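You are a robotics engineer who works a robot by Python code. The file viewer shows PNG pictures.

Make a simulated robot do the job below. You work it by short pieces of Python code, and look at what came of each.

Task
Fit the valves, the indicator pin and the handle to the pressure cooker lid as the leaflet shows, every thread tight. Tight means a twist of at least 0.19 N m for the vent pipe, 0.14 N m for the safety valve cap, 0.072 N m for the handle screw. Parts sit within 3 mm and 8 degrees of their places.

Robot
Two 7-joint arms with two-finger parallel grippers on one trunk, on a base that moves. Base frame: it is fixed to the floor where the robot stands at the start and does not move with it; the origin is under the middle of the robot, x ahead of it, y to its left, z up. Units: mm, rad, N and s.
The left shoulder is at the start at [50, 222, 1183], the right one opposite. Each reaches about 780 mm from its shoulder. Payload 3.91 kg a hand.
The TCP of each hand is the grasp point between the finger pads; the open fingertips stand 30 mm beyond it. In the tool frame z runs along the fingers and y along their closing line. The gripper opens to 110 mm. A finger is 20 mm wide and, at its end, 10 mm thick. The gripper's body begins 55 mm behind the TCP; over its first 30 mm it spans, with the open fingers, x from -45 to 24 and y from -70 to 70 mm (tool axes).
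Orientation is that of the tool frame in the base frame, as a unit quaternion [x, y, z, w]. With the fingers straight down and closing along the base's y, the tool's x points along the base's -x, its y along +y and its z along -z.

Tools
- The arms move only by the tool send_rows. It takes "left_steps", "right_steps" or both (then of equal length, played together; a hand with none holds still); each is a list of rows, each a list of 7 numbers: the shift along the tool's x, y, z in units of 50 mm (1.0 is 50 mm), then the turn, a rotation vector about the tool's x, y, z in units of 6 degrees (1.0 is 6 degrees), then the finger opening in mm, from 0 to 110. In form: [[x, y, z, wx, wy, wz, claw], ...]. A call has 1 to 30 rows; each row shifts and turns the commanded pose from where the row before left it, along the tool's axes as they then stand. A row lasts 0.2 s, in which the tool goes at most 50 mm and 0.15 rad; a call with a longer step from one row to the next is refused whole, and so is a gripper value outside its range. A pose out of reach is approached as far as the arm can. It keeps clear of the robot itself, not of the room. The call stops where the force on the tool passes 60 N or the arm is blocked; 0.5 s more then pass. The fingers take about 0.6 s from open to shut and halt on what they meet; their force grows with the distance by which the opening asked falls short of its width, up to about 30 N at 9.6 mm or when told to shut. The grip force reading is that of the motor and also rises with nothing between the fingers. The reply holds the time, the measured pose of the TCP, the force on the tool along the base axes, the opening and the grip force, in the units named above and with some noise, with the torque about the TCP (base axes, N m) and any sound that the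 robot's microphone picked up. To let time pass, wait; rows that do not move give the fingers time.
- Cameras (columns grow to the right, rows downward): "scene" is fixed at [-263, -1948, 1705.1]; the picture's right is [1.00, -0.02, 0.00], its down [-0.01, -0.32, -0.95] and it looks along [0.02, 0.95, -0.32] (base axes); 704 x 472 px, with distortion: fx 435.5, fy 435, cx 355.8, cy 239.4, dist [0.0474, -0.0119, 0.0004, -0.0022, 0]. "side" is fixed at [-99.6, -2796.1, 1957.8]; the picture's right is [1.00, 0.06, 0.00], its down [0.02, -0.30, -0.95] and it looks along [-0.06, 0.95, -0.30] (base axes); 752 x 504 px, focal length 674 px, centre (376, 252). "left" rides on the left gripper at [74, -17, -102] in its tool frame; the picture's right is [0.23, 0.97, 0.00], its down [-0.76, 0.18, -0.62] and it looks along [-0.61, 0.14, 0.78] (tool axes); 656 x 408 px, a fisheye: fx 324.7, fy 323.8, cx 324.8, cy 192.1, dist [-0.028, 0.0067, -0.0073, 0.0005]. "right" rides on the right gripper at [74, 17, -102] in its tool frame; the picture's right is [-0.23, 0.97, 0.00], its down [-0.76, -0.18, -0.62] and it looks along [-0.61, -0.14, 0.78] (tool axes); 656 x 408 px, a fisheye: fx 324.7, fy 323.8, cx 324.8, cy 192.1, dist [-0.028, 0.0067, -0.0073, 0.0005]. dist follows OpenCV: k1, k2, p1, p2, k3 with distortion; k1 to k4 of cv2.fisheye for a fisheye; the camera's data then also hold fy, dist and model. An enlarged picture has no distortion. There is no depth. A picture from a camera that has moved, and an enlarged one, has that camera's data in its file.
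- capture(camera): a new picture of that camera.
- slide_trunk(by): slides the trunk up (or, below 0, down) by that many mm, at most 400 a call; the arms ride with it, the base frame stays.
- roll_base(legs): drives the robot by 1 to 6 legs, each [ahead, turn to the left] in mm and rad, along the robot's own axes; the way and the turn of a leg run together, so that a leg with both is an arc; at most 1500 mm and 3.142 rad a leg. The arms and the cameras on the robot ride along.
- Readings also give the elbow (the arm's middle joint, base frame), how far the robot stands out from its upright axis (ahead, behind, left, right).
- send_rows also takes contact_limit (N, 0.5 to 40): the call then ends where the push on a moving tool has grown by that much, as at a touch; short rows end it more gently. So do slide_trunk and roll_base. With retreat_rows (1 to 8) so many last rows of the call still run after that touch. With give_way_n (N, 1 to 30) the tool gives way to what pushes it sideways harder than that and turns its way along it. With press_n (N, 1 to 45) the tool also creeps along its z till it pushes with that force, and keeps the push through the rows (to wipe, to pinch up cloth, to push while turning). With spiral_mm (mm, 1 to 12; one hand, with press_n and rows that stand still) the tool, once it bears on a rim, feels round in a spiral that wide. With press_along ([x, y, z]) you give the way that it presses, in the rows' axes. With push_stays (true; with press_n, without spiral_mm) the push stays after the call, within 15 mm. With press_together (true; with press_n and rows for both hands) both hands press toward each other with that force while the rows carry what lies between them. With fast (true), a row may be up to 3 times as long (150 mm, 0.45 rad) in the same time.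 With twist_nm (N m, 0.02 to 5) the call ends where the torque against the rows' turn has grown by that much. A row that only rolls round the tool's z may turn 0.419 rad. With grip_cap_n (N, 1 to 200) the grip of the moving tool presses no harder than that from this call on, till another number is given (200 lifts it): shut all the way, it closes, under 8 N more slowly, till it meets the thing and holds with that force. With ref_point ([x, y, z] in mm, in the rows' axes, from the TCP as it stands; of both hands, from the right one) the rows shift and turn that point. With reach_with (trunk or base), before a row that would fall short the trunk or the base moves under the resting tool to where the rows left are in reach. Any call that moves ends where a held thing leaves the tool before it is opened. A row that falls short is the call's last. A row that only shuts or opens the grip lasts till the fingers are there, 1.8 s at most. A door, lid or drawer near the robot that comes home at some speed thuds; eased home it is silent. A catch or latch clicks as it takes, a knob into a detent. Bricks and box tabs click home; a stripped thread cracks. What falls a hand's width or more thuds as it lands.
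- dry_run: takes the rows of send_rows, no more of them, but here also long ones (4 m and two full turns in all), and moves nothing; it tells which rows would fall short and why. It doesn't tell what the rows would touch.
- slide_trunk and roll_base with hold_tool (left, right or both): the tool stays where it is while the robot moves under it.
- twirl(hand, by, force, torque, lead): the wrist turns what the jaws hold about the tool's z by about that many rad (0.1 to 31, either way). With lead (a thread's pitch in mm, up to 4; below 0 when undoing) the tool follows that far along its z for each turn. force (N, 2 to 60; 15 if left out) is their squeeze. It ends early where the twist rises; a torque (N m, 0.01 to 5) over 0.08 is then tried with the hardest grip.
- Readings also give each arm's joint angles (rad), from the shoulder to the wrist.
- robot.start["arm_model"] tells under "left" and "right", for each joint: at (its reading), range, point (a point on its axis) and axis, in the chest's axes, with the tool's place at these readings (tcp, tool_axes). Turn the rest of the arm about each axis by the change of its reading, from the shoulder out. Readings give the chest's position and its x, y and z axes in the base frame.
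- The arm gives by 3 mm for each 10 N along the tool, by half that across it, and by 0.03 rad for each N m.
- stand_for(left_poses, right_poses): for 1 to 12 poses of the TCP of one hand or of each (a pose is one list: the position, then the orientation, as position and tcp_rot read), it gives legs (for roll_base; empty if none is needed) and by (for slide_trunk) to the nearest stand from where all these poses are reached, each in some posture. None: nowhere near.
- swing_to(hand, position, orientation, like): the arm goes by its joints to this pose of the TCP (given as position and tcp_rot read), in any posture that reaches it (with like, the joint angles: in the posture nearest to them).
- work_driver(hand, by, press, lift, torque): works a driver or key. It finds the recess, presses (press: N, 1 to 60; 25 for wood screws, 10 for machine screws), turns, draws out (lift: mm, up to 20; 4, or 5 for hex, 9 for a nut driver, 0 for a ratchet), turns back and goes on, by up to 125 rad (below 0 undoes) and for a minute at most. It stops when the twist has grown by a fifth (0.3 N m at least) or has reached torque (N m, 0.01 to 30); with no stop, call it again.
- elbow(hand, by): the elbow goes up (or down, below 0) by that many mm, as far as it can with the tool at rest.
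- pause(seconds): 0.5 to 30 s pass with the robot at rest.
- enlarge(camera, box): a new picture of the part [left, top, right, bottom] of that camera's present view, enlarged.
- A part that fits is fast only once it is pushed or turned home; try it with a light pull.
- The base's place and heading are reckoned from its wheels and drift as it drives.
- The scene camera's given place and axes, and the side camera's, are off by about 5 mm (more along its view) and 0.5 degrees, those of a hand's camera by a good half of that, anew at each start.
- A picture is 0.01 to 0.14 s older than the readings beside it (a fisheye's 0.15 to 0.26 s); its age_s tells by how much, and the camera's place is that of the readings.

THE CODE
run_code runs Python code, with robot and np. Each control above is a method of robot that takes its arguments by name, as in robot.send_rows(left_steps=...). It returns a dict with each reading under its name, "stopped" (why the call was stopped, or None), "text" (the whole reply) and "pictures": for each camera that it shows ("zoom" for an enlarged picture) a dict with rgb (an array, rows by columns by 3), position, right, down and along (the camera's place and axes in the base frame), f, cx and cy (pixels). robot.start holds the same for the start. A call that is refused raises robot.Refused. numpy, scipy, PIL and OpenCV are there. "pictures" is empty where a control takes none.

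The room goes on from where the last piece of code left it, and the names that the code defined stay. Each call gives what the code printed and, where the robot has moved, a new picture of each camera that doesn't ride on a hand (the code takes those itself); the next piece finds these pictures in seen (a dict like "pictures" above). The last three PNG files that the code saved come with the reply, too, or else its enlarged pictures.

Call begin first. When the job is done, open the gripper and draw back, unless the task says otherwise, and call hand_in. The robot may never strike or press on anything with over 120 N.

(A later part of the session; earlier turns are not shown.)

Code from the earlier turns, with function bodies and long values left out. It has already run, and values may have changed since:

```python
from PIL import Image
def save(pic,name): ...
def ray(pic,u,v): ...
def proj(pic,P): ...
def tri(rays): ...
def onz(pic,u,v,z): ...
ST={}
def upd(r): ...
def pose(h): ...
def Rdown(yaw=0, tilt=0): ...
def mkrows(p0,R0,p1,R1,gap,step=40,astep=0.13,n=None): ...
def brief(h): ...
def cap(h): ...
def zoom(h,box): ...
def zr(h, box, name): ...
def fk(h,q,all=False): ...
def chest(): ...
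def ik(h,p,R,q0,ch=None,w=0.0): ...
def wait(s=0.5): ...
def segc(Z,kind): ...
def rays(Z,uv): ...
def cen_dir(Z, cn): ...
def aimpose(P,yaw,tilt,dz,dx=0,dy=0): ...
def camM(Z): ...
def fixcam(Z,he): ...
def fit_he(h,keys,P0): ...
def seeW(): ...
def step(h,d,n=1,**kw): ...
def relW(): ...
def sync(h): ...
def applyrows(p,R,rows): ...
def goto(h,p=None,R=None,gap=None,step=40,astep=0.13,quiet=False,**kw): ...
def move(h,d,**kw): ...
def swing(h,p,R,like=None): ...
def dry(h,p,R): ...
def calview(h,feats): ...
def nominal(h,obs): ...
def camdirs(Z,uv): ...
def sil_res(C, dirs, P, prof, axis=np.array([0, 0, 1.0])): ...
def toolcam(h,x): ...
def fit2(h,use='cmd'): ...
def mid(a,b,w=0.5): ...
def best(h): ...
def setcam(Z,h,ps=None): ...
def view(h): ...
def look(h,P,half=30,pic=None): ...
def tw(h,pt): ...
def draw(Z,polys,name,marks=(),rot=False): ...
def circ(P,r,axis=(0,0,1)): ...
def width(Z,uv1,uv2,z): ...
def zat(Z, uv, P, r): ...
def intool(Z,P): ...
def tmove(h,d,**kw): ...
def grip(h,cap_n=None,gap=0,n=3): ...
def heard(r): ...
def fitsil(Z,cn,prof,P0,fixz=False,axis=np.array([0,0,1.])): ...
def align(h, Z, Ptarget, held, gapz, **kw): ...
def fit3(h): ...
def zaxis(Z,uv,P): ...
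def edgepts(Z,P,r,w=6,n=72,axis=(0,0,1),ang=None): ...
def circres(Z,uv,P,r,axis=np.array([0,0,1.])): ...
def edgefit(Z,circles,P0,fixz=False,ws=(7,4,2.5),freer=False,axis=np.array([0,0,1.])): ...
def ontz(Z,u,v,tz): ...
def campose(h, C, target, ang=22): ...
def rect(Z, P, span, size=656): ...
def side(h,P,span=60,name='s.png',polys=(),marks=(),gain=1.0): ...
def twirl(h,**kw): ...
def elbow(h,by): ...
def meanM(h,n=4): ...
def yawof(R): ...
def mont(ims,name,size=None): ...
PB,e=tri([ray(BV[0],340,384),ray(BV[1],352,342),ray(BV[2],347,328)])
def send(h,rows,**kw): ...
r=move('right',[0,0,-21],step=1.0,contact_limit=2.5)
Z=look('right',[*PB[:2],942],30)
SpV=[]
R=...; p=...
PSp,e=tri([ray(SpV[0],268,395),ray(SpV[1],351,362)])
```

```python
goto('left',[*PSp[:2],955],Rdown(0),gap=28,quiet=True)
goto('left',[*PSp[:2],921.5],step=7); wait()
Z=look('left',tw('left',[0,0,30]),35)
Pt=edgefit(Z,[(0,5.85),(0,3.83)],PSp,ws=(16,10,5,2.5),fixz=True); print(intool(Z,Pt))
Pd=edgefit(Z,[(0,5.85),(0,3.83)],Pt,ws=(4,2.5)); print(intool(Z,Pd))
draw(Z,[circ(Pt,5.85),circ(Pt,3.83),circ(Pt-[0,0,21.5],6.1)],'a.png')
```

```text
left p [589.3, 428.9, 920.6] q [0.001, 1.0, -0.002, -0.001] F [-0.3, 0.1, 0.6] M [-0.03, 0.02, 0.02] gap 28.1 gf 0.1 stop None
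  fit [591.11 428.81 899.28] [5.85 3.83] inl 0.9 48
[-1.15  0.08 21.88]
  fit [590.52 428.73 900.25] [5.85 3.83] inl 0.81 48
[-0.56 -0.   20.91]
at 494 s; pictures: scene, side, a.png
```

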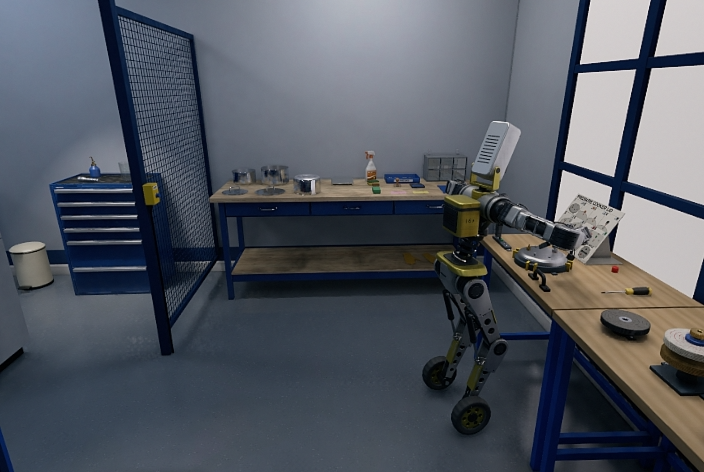

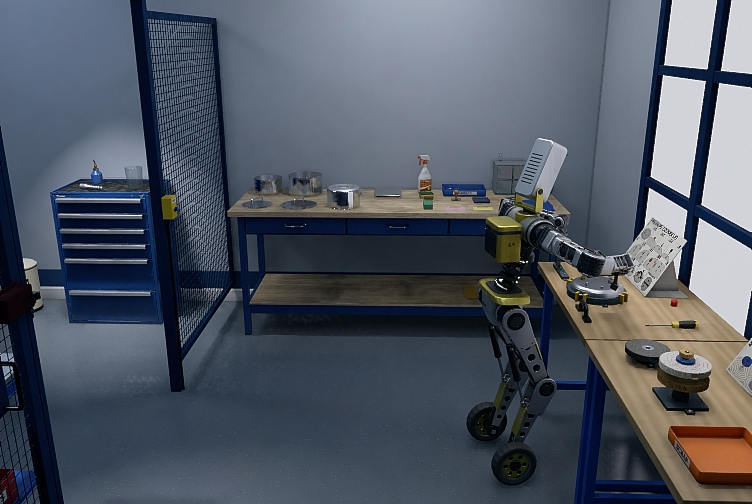

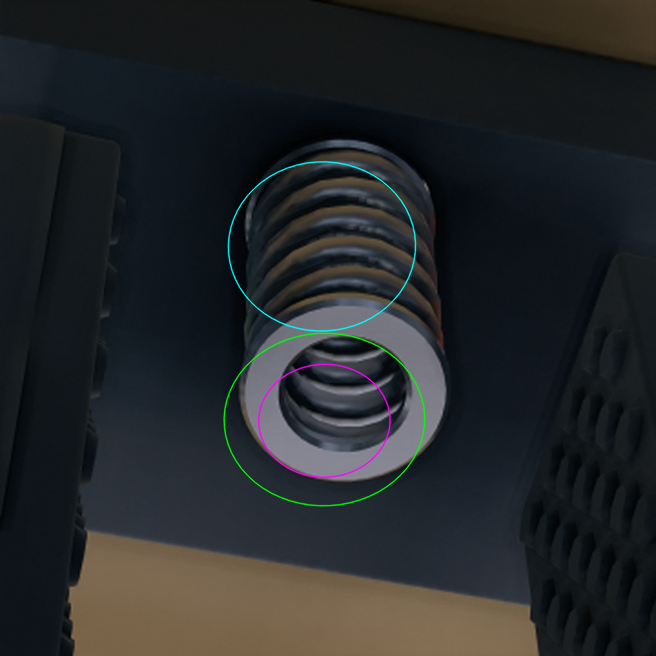

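```python
P0=onz(Z,344,393,PSp[2])
Pt=edgefit(Z,[(0,5.85),(0,3.83)],P0,ws=(4,2.5),fixz=True,freer=True); print(intool(Z,Pt))
Pd=edgefit(Z,[(0,5.85),(0,3.83)],Pt,ws=(4,2.5)); print(intool(Z,Pd))
draw(Z,[circ(Pt,5.85),circ(Pt,3.83),circ(Pt-[0,0,21.5],6.1)],'a.png')
```

```text
fit [589.11 429.56 899.28] [5.85 3.86] inl 0.99 139
[ 0.85  0.83 21.88]
  fit [588.9  429.5  899.65] [5.85 3.83] inl 0.99 140
[ 1.06  0.77 21.51]
at 494 s; pictures: a.png
```

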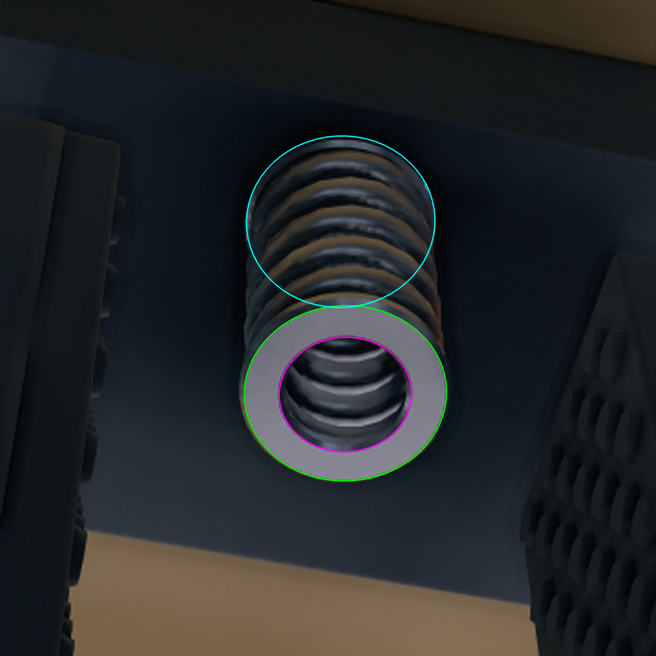

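```python
tmove('left',[0.95,0.8,0],gap=20,quiet=True); wait()
Z=look('left',tw('left',[0,0,30]),35)
Pt=edgefit(Z,[(0,5.85),(0,3.83)],tw('left',[0,0,21.7]),ws=(8,5,2.5),fixz=True); print(intool(Z,Pt))
r=grip('left',6); heard(r); grip('left',10)
move('left',[0,0,20],step=4,quiet=True); wait()
Z=look('left',tw('left',[0,0,30]),35)
Pt=edgefit(Z,[(0,5.85),(0,3.83)],tw('left',[0,0,21.7]),ws=(8,5,2.5)); print(intool(Z,Pt))
draw(Z,[circ(Pt,5.85),circ(Pt,3.83),circ(Pt-[0,0,21],6.1)],'b.png')
move('left',[0,0,85],step=20,quiet=True)
goto('left',[*PB[:2],1025],Rdown(9),step=25,quiet=True)
goto('left',[*PB[:2],949.7+43+8],step=6); wait(); print(ST['left_elbow'],ST['left_joint angles'])
Z=look('left',tw('left',[0,0,45]),40); draw(Z,[],'c.png')
Zs=side('right',[*PB[:2],952],span=60,name='a.png',gain=1.4); mont(['a.png','c.png','b.png'],'a.png'); Image.new('RGB',(8,8)).save('b.png');Image.new('RGB',(8,8)).save('c.png')
```

```text
fit [590.11 429.02 899.26] [5.85 3.83] inl 0.98 144
[-0.52  0.19 21.7 ]
left p [589.6, 428.1, 920.6] q [0.001, 1.0, -0.001, 0.0] F [0.1, -0.2, 0.7] M [0.01, -0.04, 0.02] gap 11.3 gf 12.3 stop None
  >> left joints allow a turn about the tool's z of: [3.665, -2.269]
left p [589.6, 428.1, 920.6] q [0.001, 1.0, -0.001, 0.0] F [0.8, 1.0, 0.4] M [0.03, 0.03, 0.01] gap 11.3 gf 11.8 stop None
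  fit [590.87 429.95 918.98] [5.85 3.83] inl 0.97 113
[-0.85  0.25 22.29]
left p [642.8, 126.4, 999.1] q [-0.079, 0.997, 0.001, -0.001] F [0.0, 1.1, -1.4] M [0.04, -0.02, 0.01] gap 11.3 gf 11.9 stop None
[596.1, 410.3, 1161.5] [1.489, 0.206, -1.473, 1.944, 1.527, -1.674, 1.637]
at 505 s; pictures: scene, side, a.png, b.png, c.png
```

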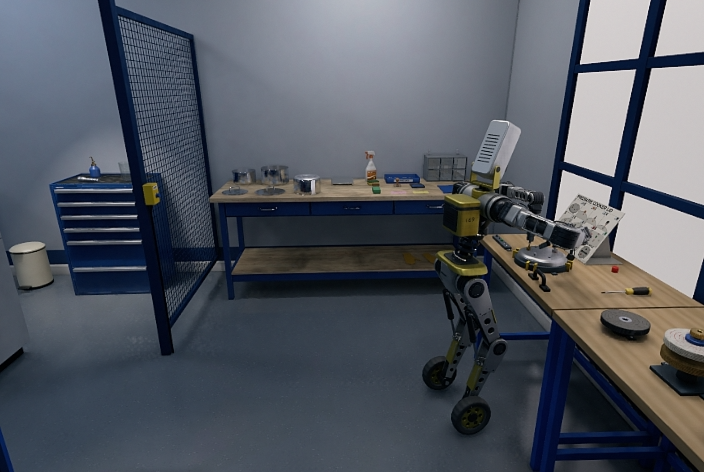

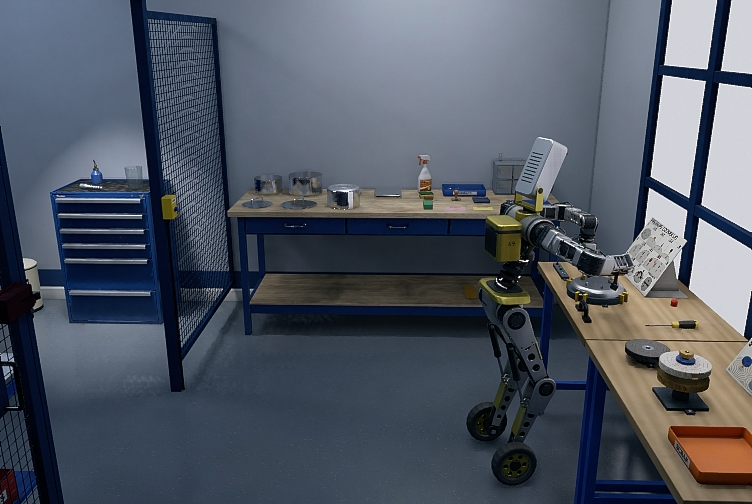

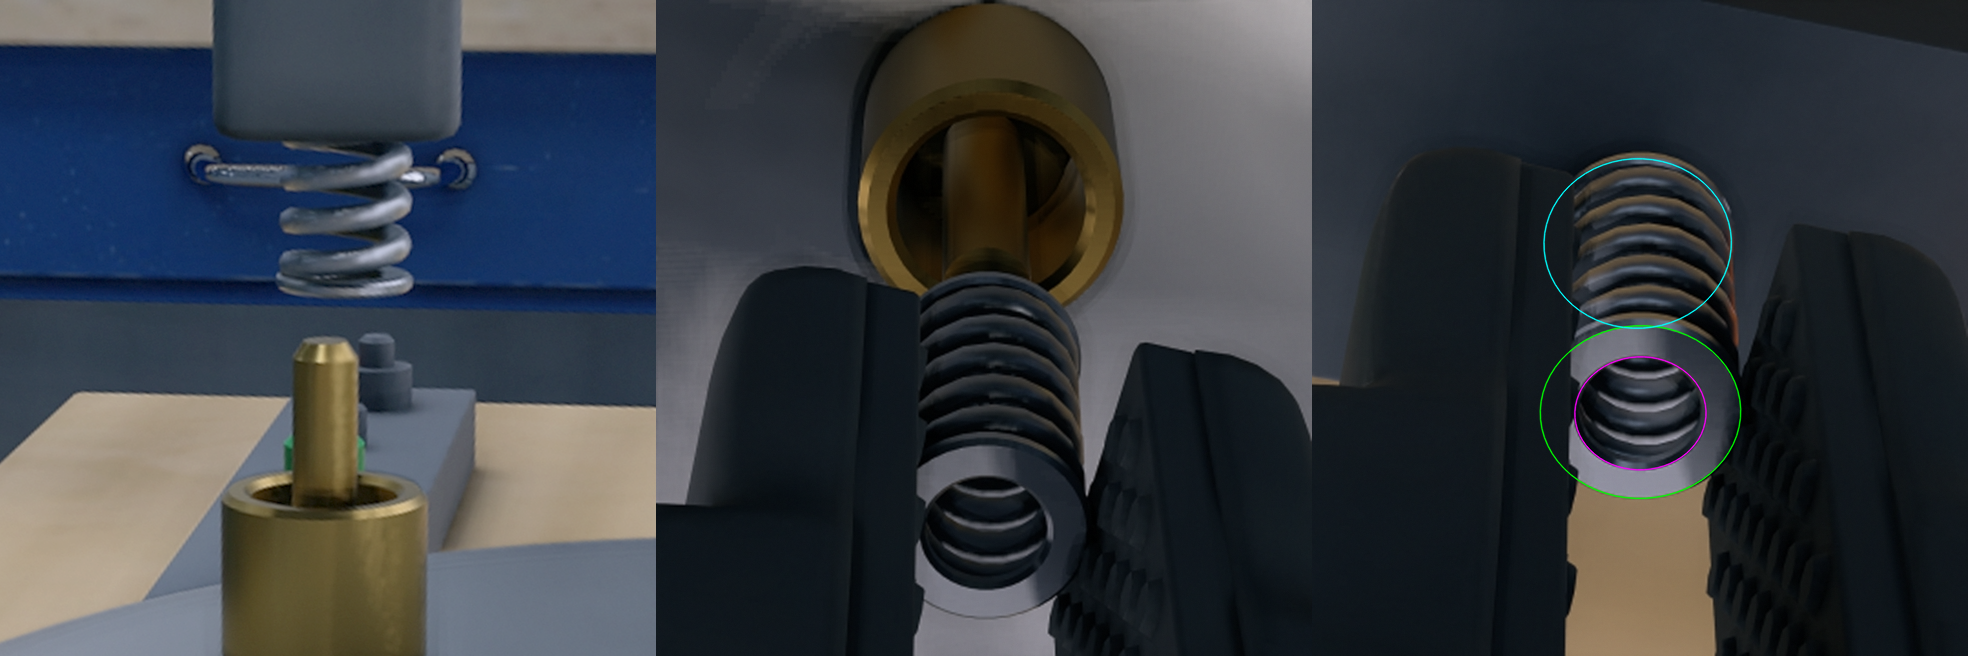

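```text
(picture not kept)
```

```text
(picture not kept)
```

```python
def solve2(views):
    # views: (picture, du px = target minus held, world point)
    A=[];b=[]
    for Z_,du,P in views:
        dep=(np.array(P)-Z_['position'])@Z_['along']; A.append(np.array(Z_['right'])[:2]); b.append(du*dep/Z_['f'])
    d=np.linalg.solve(np.array(A),np.array(b)); print('xy shift',d); return d
def both(h,Ptool,P,span=50,half=35,name='a.png',gain=1.4):
    o='left' if h=='right' else 'right'
    Z=look(h,tw(h,Ptool),half); Zs=side(o,P,span=span,name=name,gain=gain)
    own=(255*(np.asarray(Z['rgb'])/255.)**(1/gain)).astype(np.uint8)
    im=np.concatenate([np.asarray(Image.open(name)),own],1); Image.fromarray(im).save(name); return Zs,Z
P_=[*PB[:2],950]
d=solve2([(Zs,-19.5,P_),(Z,-11,P_)])
move('left',[*d,0],quiet=True); move('left',[0,0,-3.5],step=2); wait()
Zs,Z=both('left',[0,0,45],[*PB[:2],948],half=40)
```

```text
xy shift [-1.58 -1.46]
left p [642.2, 124.5, 995.4] q [-0.079, 0.997, 0.001, -0.001] F [-0.2, 0.8, 0.1] M [0.01, 0.02, 0.04] gap 11.3 gf 12.4 stop None
at 507 s; pictures: scene, side, a.png
```

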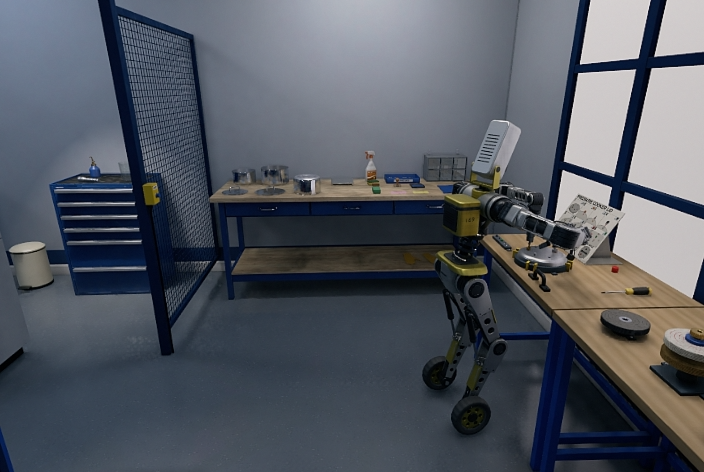

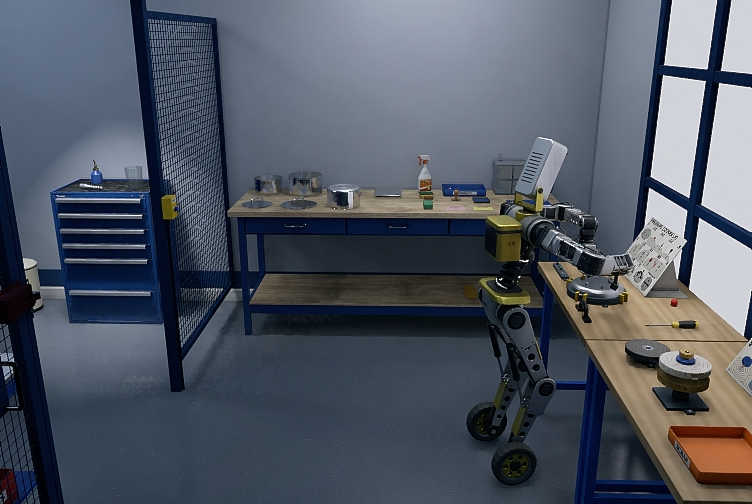

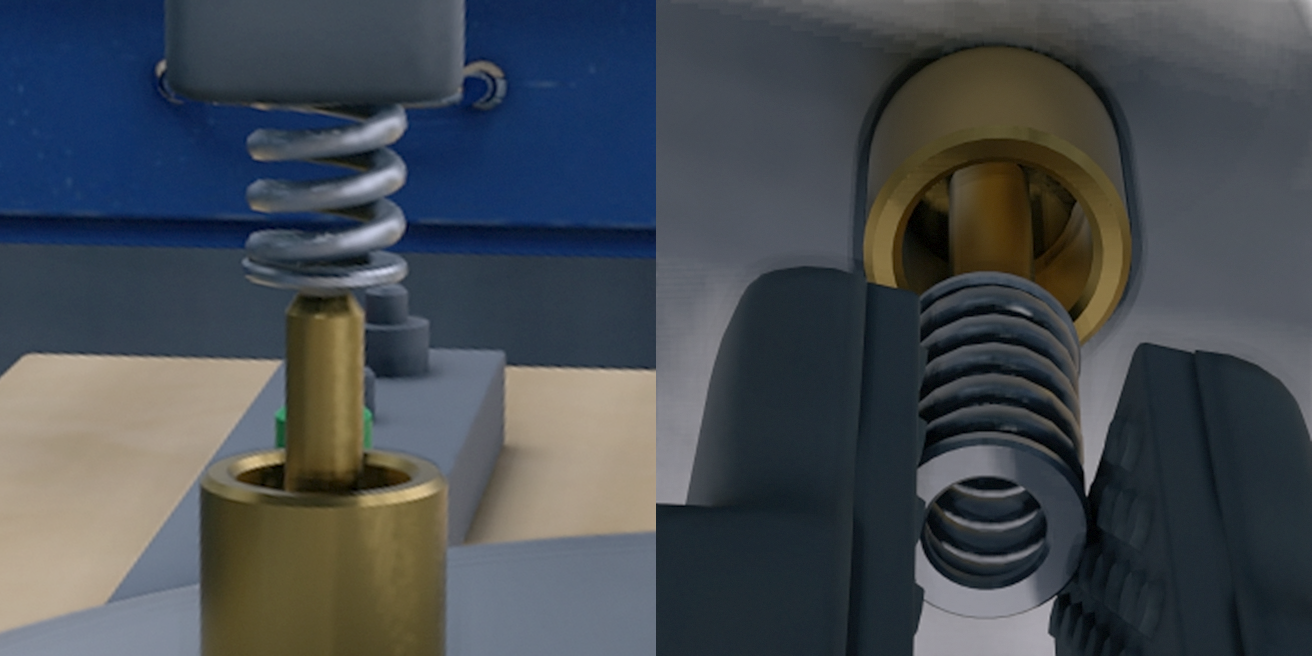

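```python
r=move('left',[0,0,-29],step=1.0,contact_limit=2.5); heard(r); wait(); brief('left')
Zs,Z=both('left',[0,0,30],[*PB[:2],942],half=40)
```

```text
left p [643.6, 125.8, 980.0] q [-0.08, 0.997, -0.001, -0.002] F [-0.5, -0.1, 0.6] M [-0.01, 0.01, 0.0] gap 11.3 gf 12.3 stop stopped in row 20 (left hand): the force on the tool changed by as much as was asked; the commanded pose now lies on the row's line, as far along as the tool got
  >> left joints allow a turn about the tool's z of: [4.538, -1.396] | stopped in row 20 (left hand): the force on the tool changed by as much as was asked; the commanded pose now lies on the row's line, as far along as the tool got
left p [643.6, 125.7, 980.0] q [-0.08, 0.997, -0.001, -0.002] F [-0.3, -0.6, 0.1] M [0.0, 0.02, -0.01] gap 11.3 gf 11.6 stop None
at 512 s; pictures: scene, side, a.png
```

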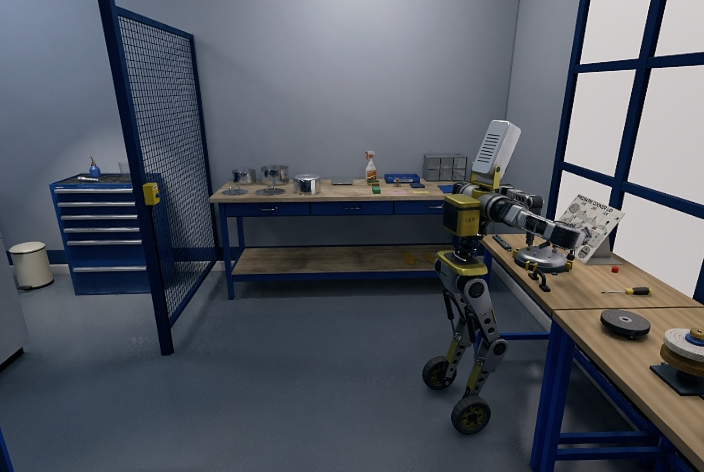

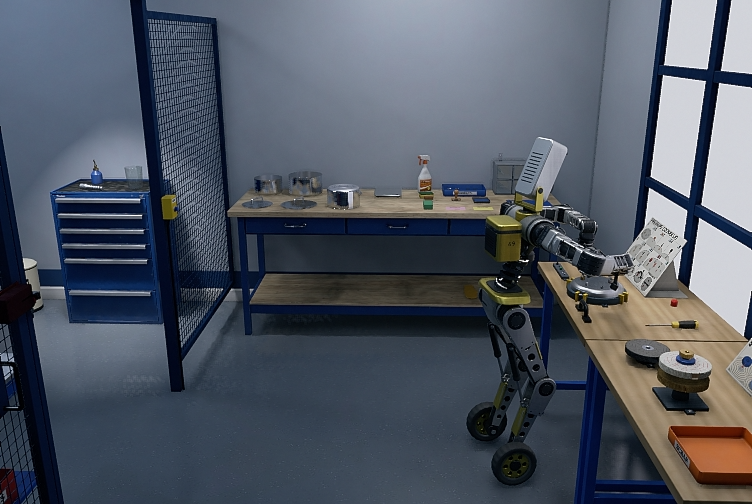

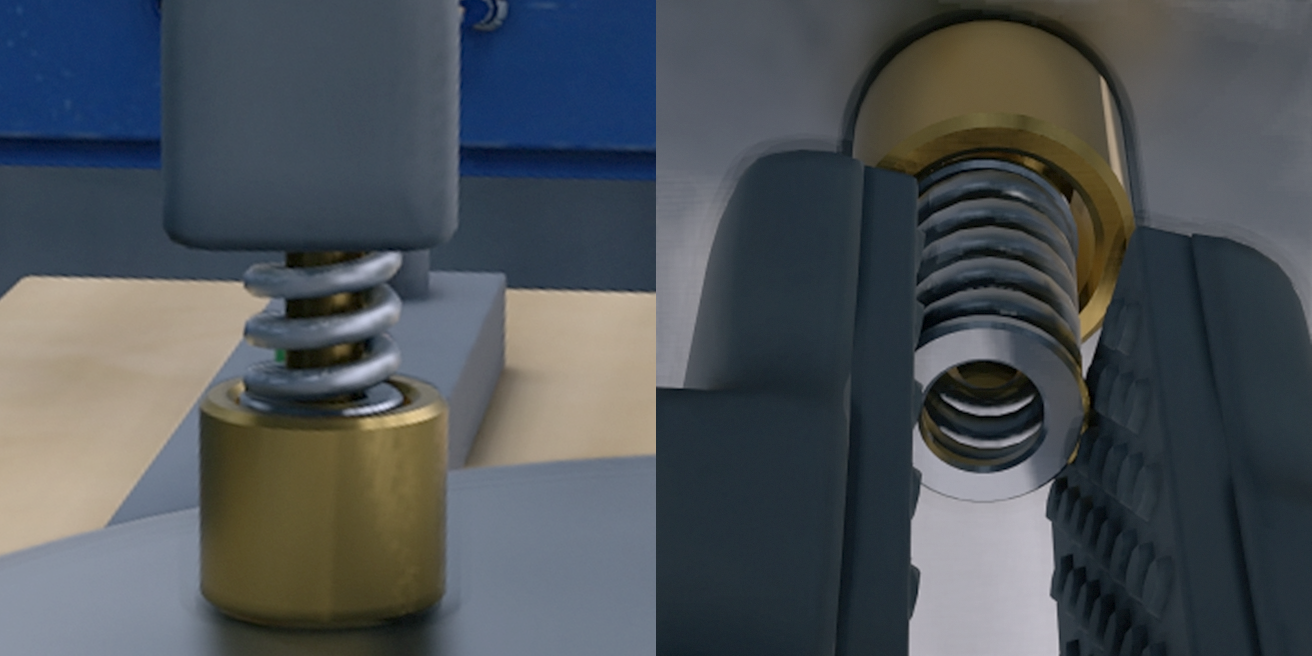

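```python
move('left',[0.1,0,1.5],quiet=True)
r=move('left',[0,0,-15],step=0.7,contact_limit=3); heard(r); wait(); brief('left')
Zs,Z=both('left',[0,0,30],[*PB[:2],942],half=40)
```

```text
left p [642.0, 124.1, 968.6] q [-0.079, 0.997, 0.0, -0.002] F [0.1, 0.3, 1.4] M [0.0, 0.0, -0.05] gap 11.3 gf 12.0 stop stopped in row 21 (left hand): the force on the tool changed by as much as was asked; the commanded pose now lies on the row's line, as far along as the tool got
  >> left joints allow a turn about the tool's z of: [4.538, -1.396] | stopped in row 21 (left hand): the force on the tool changed by as much as was asked; the commanded pose now lies on the row's line, as far along as the tool got
left p [642.0, 124.0, 968.6] q [-0.079, 0.997, 0.0, -0.002] F [0.3, 0.7, 0.2] M [0.01, -0.01, -0.02] gap 11.3 gf 12.1 stop None
at 518 s; pictures: scene, side, a.png
```

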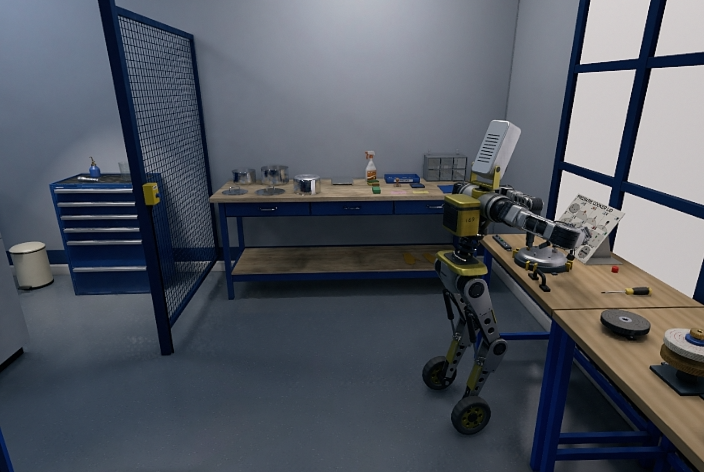

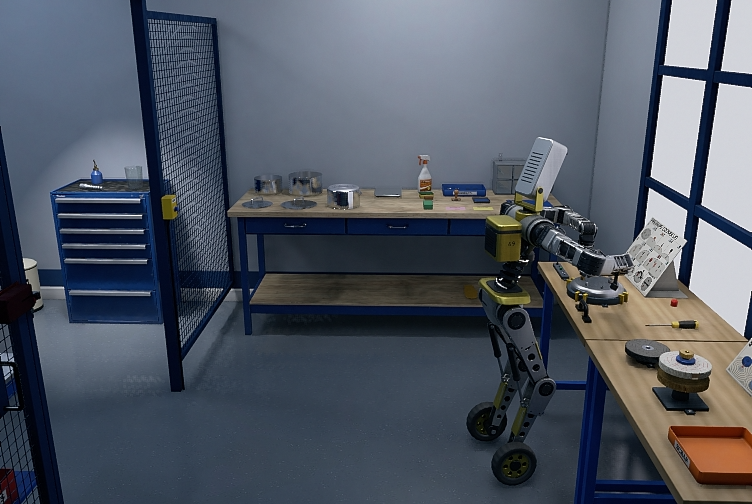

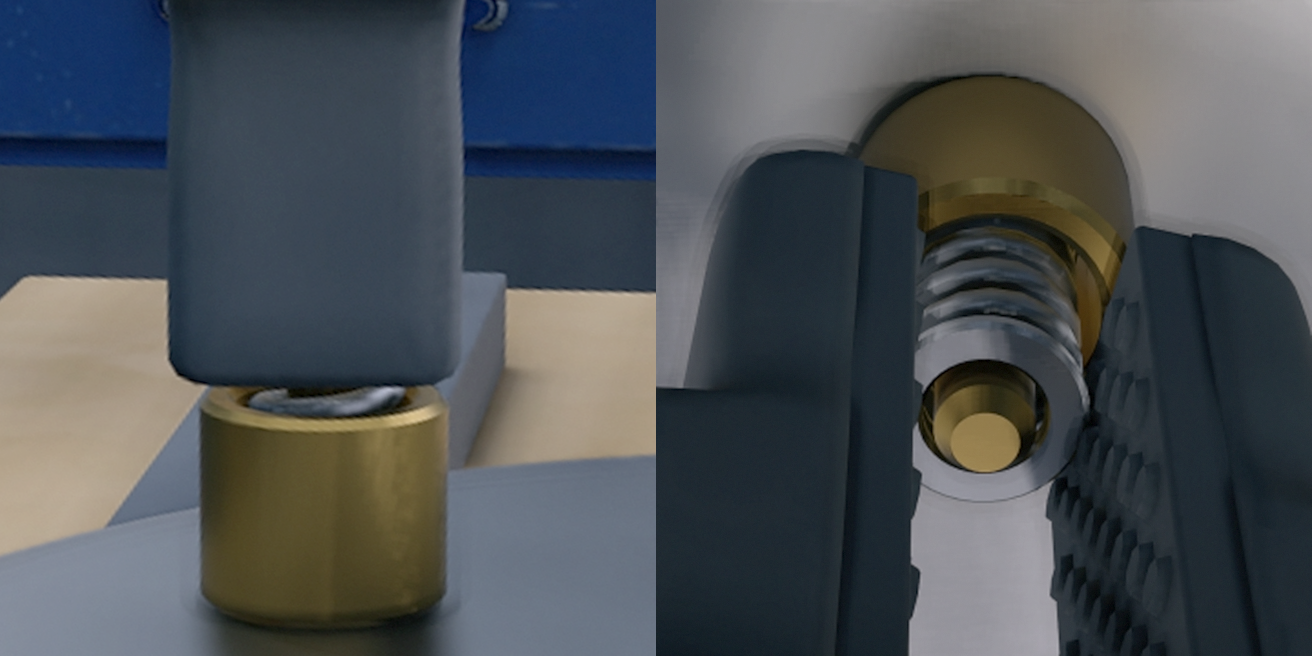

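```python
grip('left',gap=24)
move('left',[0,0,50],step=8,quiet=True); wait()
Zs,Z=both('left',[0,0,75],[*PB[:2],940],half=30)
```

```text
left p [641.9, 124.0, 968.6] q [-0.079, 0.997, 0.0, -0.002] F [-0.5, 1.0, 0.9] M [0.05, -0.03, 0.02] gap 23.4 gf 0.1 stop None
at 521 s; pictures: scene, side, a.png
```

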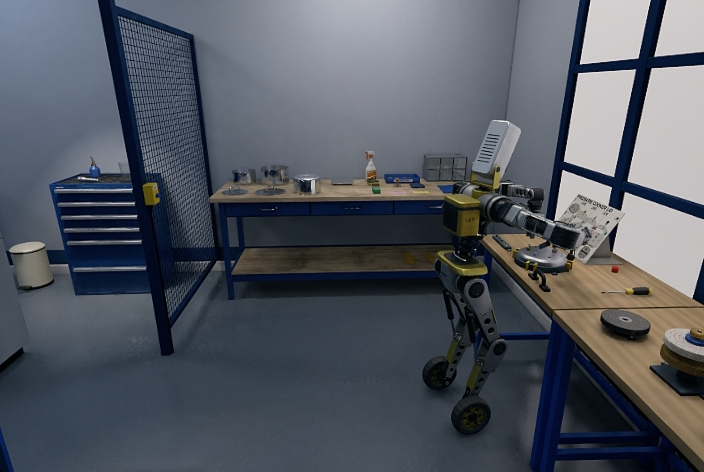

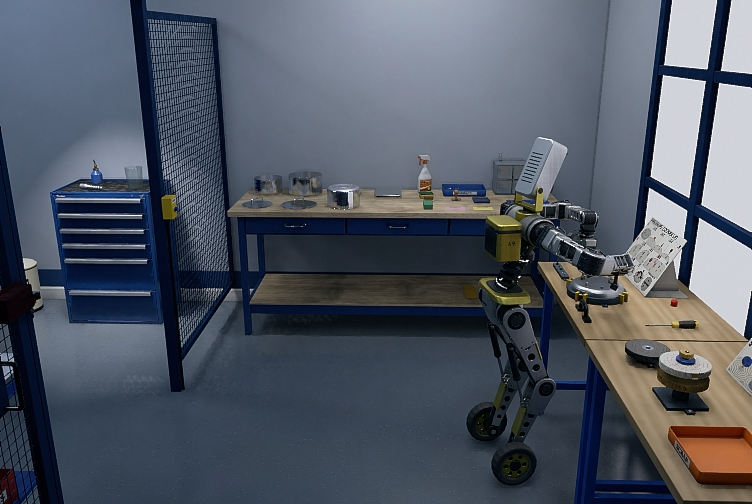

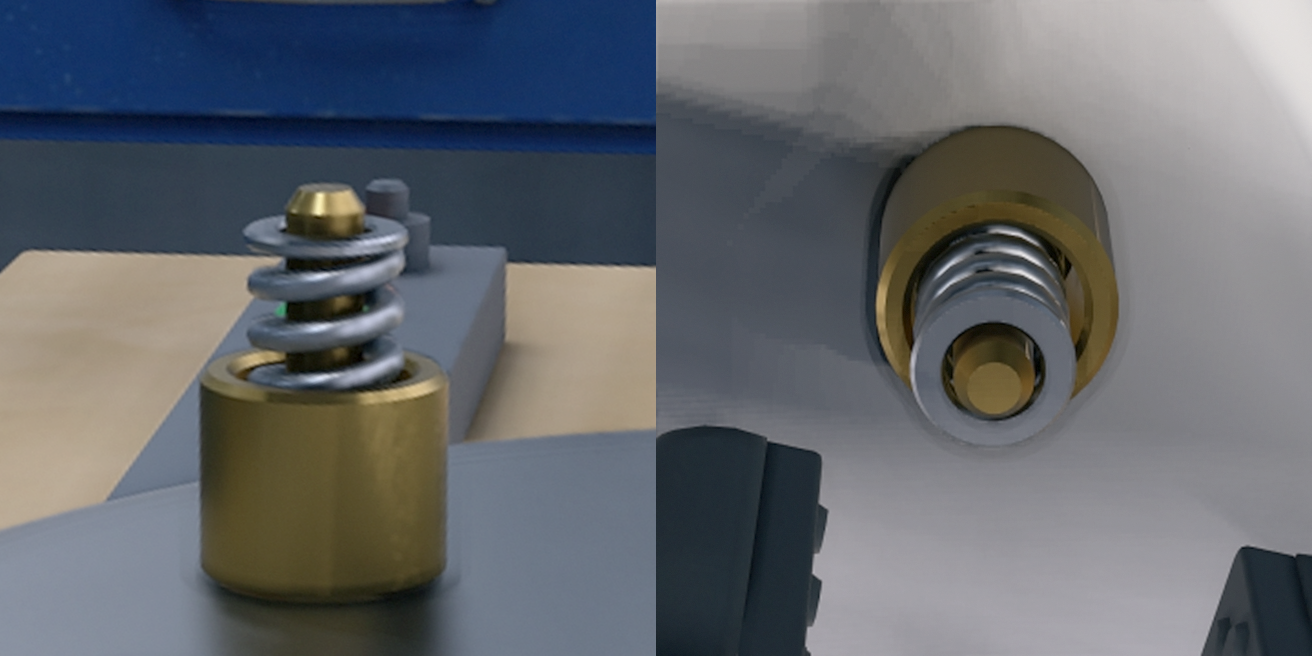

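```python
move('left',[0,0,40],quiet=True)
goto('left',[640,290,1060],Rdown(-70),gap=110,quiet=True)
p,R=campose('left',[610,420,1000],[643,125,945]); goto('left',p,R); print(ST['left_elbow'],ST['left_joint angles'])
goto('right',[780,-120,1060],Rdown(85,20),gap=60,quiet=True)
goto('right',[940,-60,1000],Rdown(85,0)); print(ST['right_elbow'],ST['right_joint angles'])
print(dry('right',[1003.7,-20.9,898],Rdown(85)))
for dz in (0,-50,-90):
    c,Rc=chest(); print(dz,ik('right',[1003.7,-20.9,898],Rdown(85),np.array(ST['right_joint angles']),(c+[0,0,dz],Rc)))
```

```text
left p [644.3, 299.4, 1007.4] q [0.586, 0.653, -0.318, 0.359] F [0.2, 0.4, 0.0] M [-0.02, -0.02, -0.02] gap 109.6 gf 0.0 stop None
[364.6, 581.6, 1111.8] [0.934, 1.171, -1.084, 1.99, 2.22, -1.058, -1.215]
right p [940.2, -59.9, 1000.4] q [-0.677, 0.736, -0.002, -0.002] F [0.6, 0.1, 0.3] M [-0.01, -0.01, 0.0] gap 60.1 gf 0.1 stop None
[715.6, -237.4, 1163.2] [1.466, 0.672, -1.356, 1.171, 1.433, -1.679, -0.747]
every row is in reach
0 (array([ 1.39,  0.12, -1.38,  0.14,  1.38, -1.42, -1.21]), 0.4298773854047169)
-50 (array([ 1.45,  0.26, -1.39,  0.41,  1.39, -1.53, -1.08]), 0.0034516207240828435)
-90 (array([ 1.52,  0.28, -1.39,  0.45,  1.4 , -1.6 , -1.06]), 0.002843974432597732)
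at 530 s; pictures: scene, side
```

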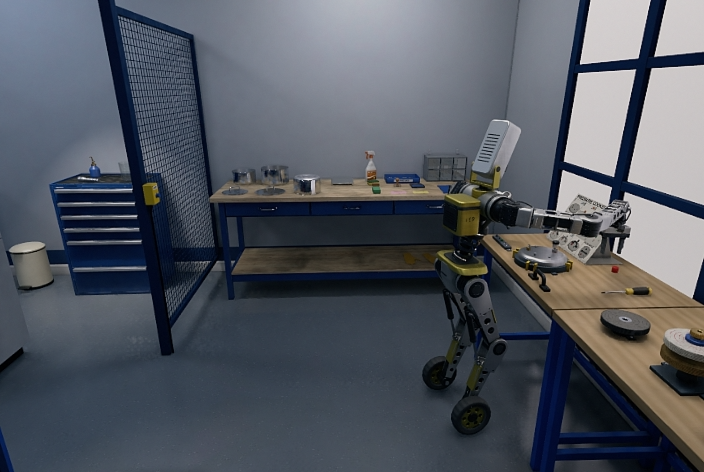

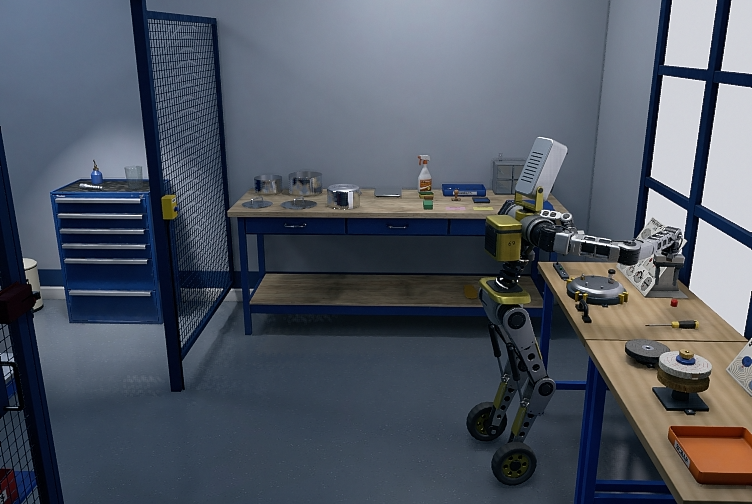

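```python
def trunk(by,**kw):
    r=upd(robot.slide_trunk(by=by,**kw)); heard(r); sync('left'); sync('right'); print(ST['chest position'],ST['left_position'],ST['right_position'],ST['left_elbow'],ST['right_elbow']); return r
trunk(-55,hold_tool='both')
PR=np.array([1003.7,-20.9,884.])
goto('right',[*PR[:2],950],Rdown(85),gap=50); wait(); print(ST['right_elbow'],ST['right_joint angles'])
Z1=look('right',PR-[0,0,8],50); draw(Z1,[],'a.png',[PR])
goto('right',[*PR[:2],950],Rdown(160)); wait(); print(ST['right_elbow'],ST['right_joint angles'])
Z2=look('right',PR-[0,0,8],50); draw(Z2,[],'b.png',[PR]); mont(['a.png','b.png'],'a.png'); Image.new('RGB',(8,8)).save('b.png')
```

```text
[331.2, 66.9, 1128.0] [644.4, 299.2, 1007.8] [939.2, -59.8, 1001.1] [366.7, 584.9, 1080.0] [716.9, -234.2, 1131.0]
right p [1003.5, -20.4, 949.7] q [-0.674, 0.739, -0.001, -0.001] F [0.2, 0.0, 0.0] M [-0.04, -0.01, -0.01] gap 54.9 gf 0.0 stop None
[733.8, -123.0, 1124.7] [1.545, 0.279, -1.354, 0.466, 1.368, -1.642, -1.047]
right p [1003.6, -21.1, 950.4] q [0.985, -0.173, 0.001, 0.0] F [0.2, 0.5, 0.5] M [-0.01, -0.02, -0.01] gap 50.4 gf 0.0 stop None
[735.3, -122.2, 1121.0] [1.536, 0.278, -1.319, 0.461, 1.337, -1.646, -2.365]
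at 536 s; pictures: scene, side, a.png, b.png
```

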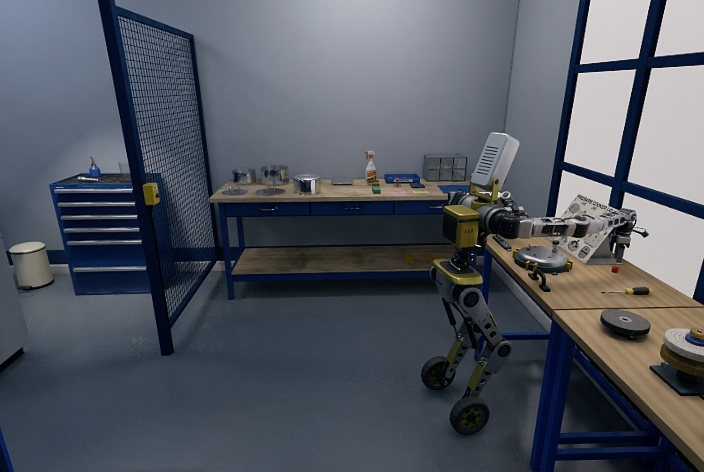

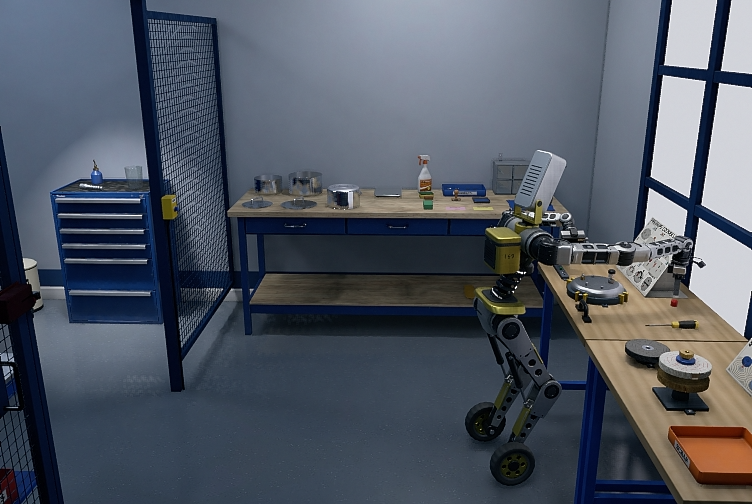

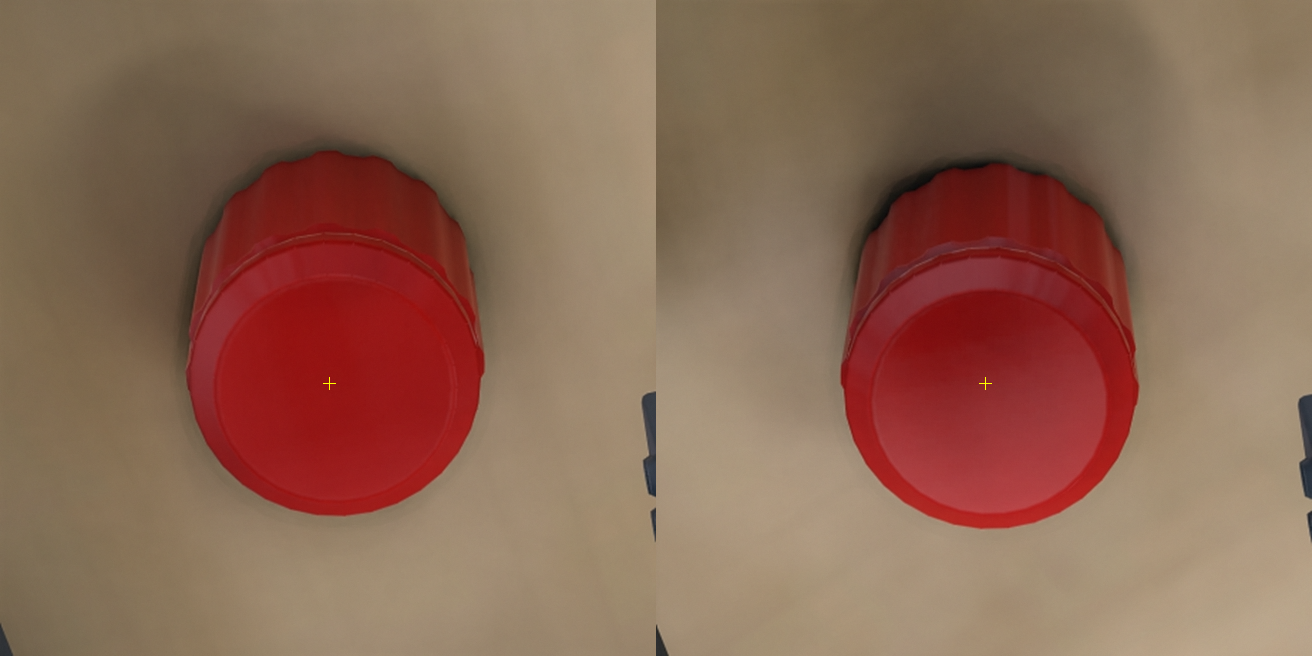

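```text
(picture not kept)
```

```python
PRt,e=tri([ray(Z1,335,388),ray(Z2,333,401)]); print(PRt,e)
print('top d',width(Z1,(216,388),(454,388),PRt[2]),'outer',width(Z1,(187,372),(484,360),PRt[2]-4),'foot',zat(Z1,(333,151),PRt,14),zat(Z2,(343,163),PRt,14))
goto('right',[*PRt[:2],940],Rdown(85),quiet=True)
goto('right',[*PRt[:2],896],step=7,gap=42); wait()
Z=look('right',tw('right',[0,0,18]),55); draw(Z,[circ(PRt,11.2),circ([*PRt[:2],861],14)],'a.png')
```

```text
[1002.96  -21.01  886.16] [0.2, 0.2]
top d 21.852824857305922 outer 27.748923432777584 foot 862.994695578756 863.7005436425331
right p [1002.1, -20.8, 895.1] q [-0.674, 0.739, -0.002, 0.001] F [-0.4, 0.5, 0.5] M [-0.03, -0.02, 0.02] gap 41.6 gf 0.1 stop None
at 541 s; pictures: scene, side, a.png
```

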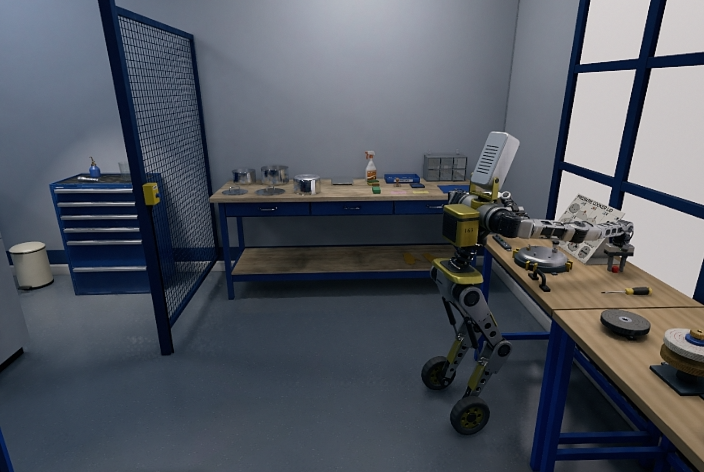

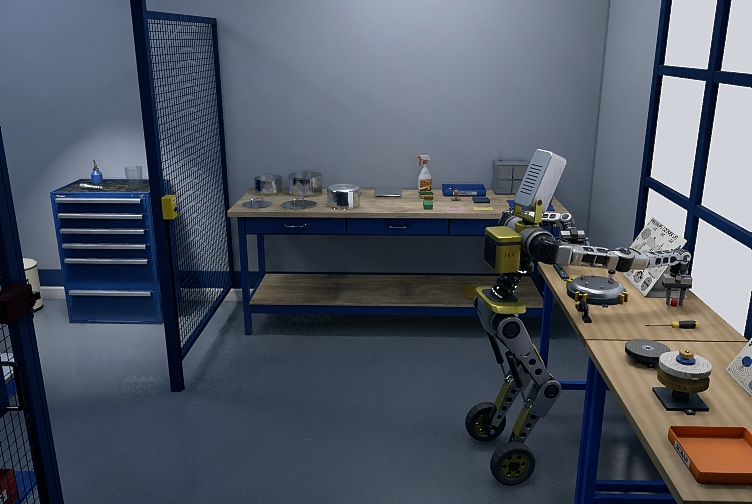

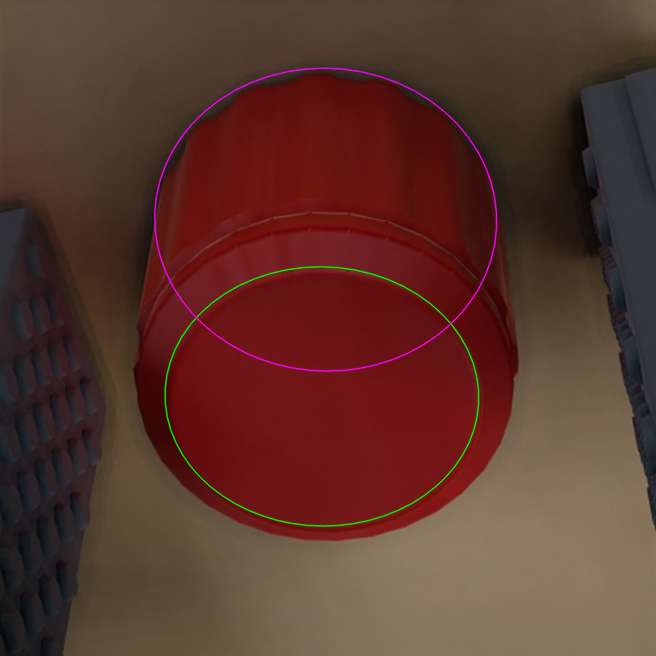

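```python
RPROF=[(0,11.0),(-2.5,13.5),(-6,13.9),(-24.6,13.9)]
cn=segc(Z,'red'); P,e=fitsil(Z,cn,RPROF,PRt); print(P,e,intool(Z,P))
P2,e=fitsil(Z,cn,RPROF,PRt,True); print(P2,e,intool(Z,P2))
c_=intool(Z,onz(Z,324,399,PRt[2])); print(c_)
```

```text
[1002.4   -21.88  888.69] 0.047805986557810876 [ 1.04 -0.03  6.87]
[1002.78  -20.87  886.16] 0.266257617226791 [-0.   -0.31  9.4 ]
[ 0.4  -0.26  9.4 ]
at 541 s; pictures: none, as the robot has not moved
```

```python
r=grip('right',18); heard(r)
move('right',[0,0,25],step=5,quiet=True); move('right',[-30,-10,110],step=20,quiet=True)
goto('right',[800,-60,1050],Rdown(50),step=25,quiet=True)
trunk(55,hold_tool='both')
goto('right',[660,0,1050],Rdown(20),step=25,quiet=True)
goto('right',[*PB[:2],1030],Rdown(7),step=25,quiet=True)
goto('right',[*PB[:2],949.7+35+6],step=6); wait(); print(ST['right_elbow'],ST['right_joint angles'])
Zs,Z=both('right',[0,0,42],[*PB[:2],952],span=70,half=55)
```

```text
right p [1002.2, -20.8, 895.4] q [-0.674, 0.739, -0.002, 0.001] F [0.4, 0.0, -0.1] M [-0.02, 0.01, 0.02] gap 27.0 gf 17.2 stop None
  >> right joints allow a turn about the tool's z of: [4.014, -1.92]
[330.6, 67.3, 1180.1] [641.8, 299.4, 1006.6] [799.8, -58.7, 1048.8] [361.2, 582.7, 1117.8] [673.7, -314.9, 1197.6]
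right p [645.0, 125.3, 990.3] q [-0.064, 0.998, -0.001, -0.002] F [0.1, 0.0, 0.1] M [0.04, 0.01, -0.02] gap 27.0 gf 17.4 stop None
[732.0, -150.8, 1187.4] [1.606, 0.367, -1.599, 2.061, 1.597, -1.541, 1.822]
at 555 s; pictures: scene, side, a.png
```

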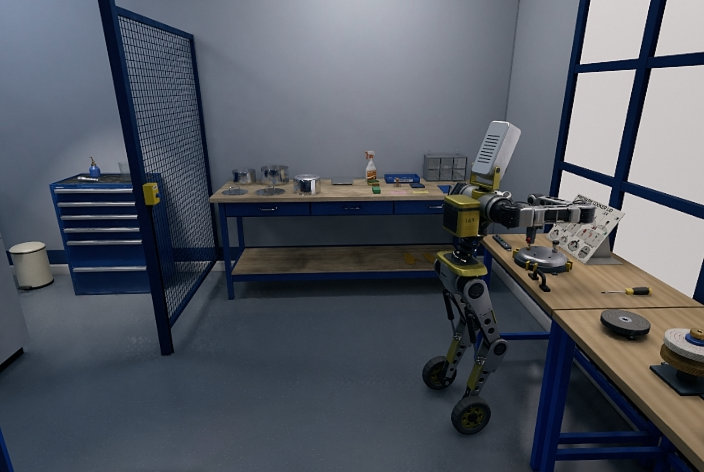

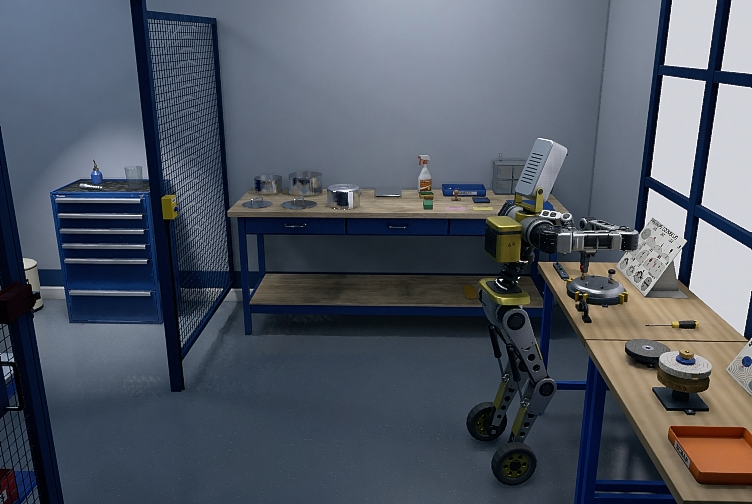

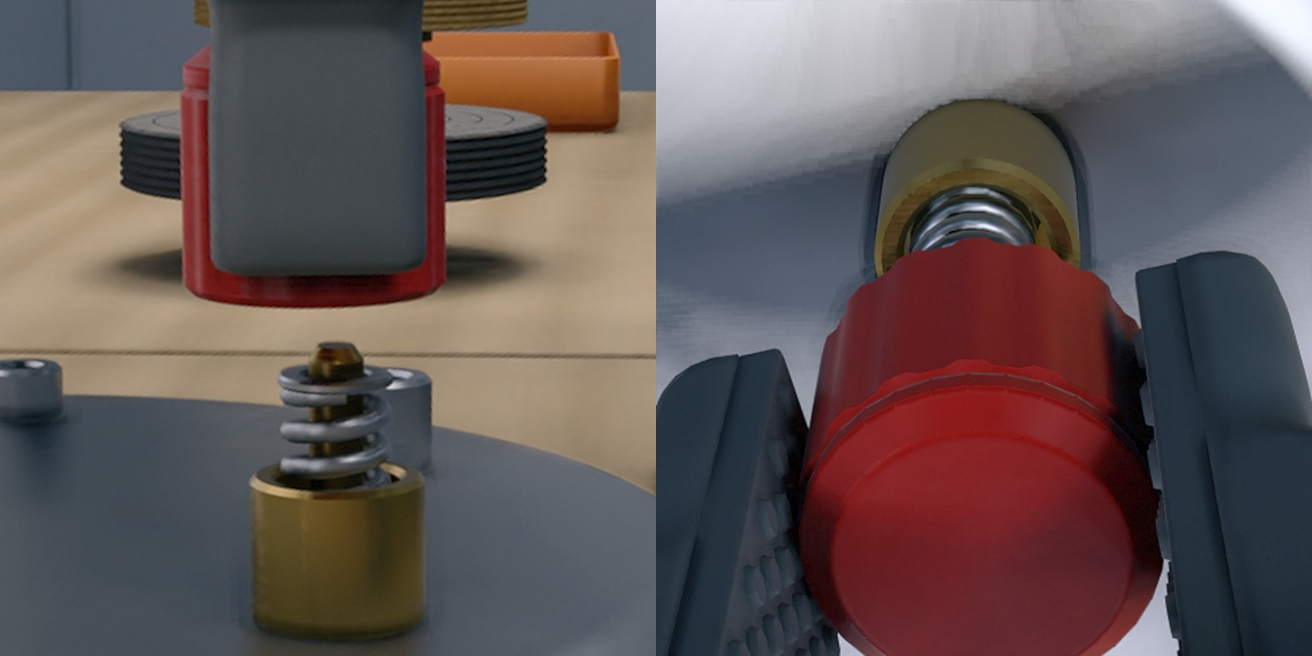

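```python
P_=[*PB[:2],940]
d=solve2([(Zs,24.5,P_),(Z,-6.5,P_)])
move('right',[*d,0],quiet=True); r=move('right',[0,0,-15],step=1.5,contact_limit=3); wait()
Zs,Z=both('right',[0,0,36],[*PB[:2],942],span=60,half=50)
```

```text
xy shift [-2.61 -0.32]
right p [643.7, 124.2, 976.9] q [-0.064, 0.998, -0.001, -0.002] F [-1.7, -0.2, -0.4] M [-0.05, -0.02, 0.02] gap 27.0 gf 17.7 stop None
at 558 s; pictures: scene, side, a.png
```

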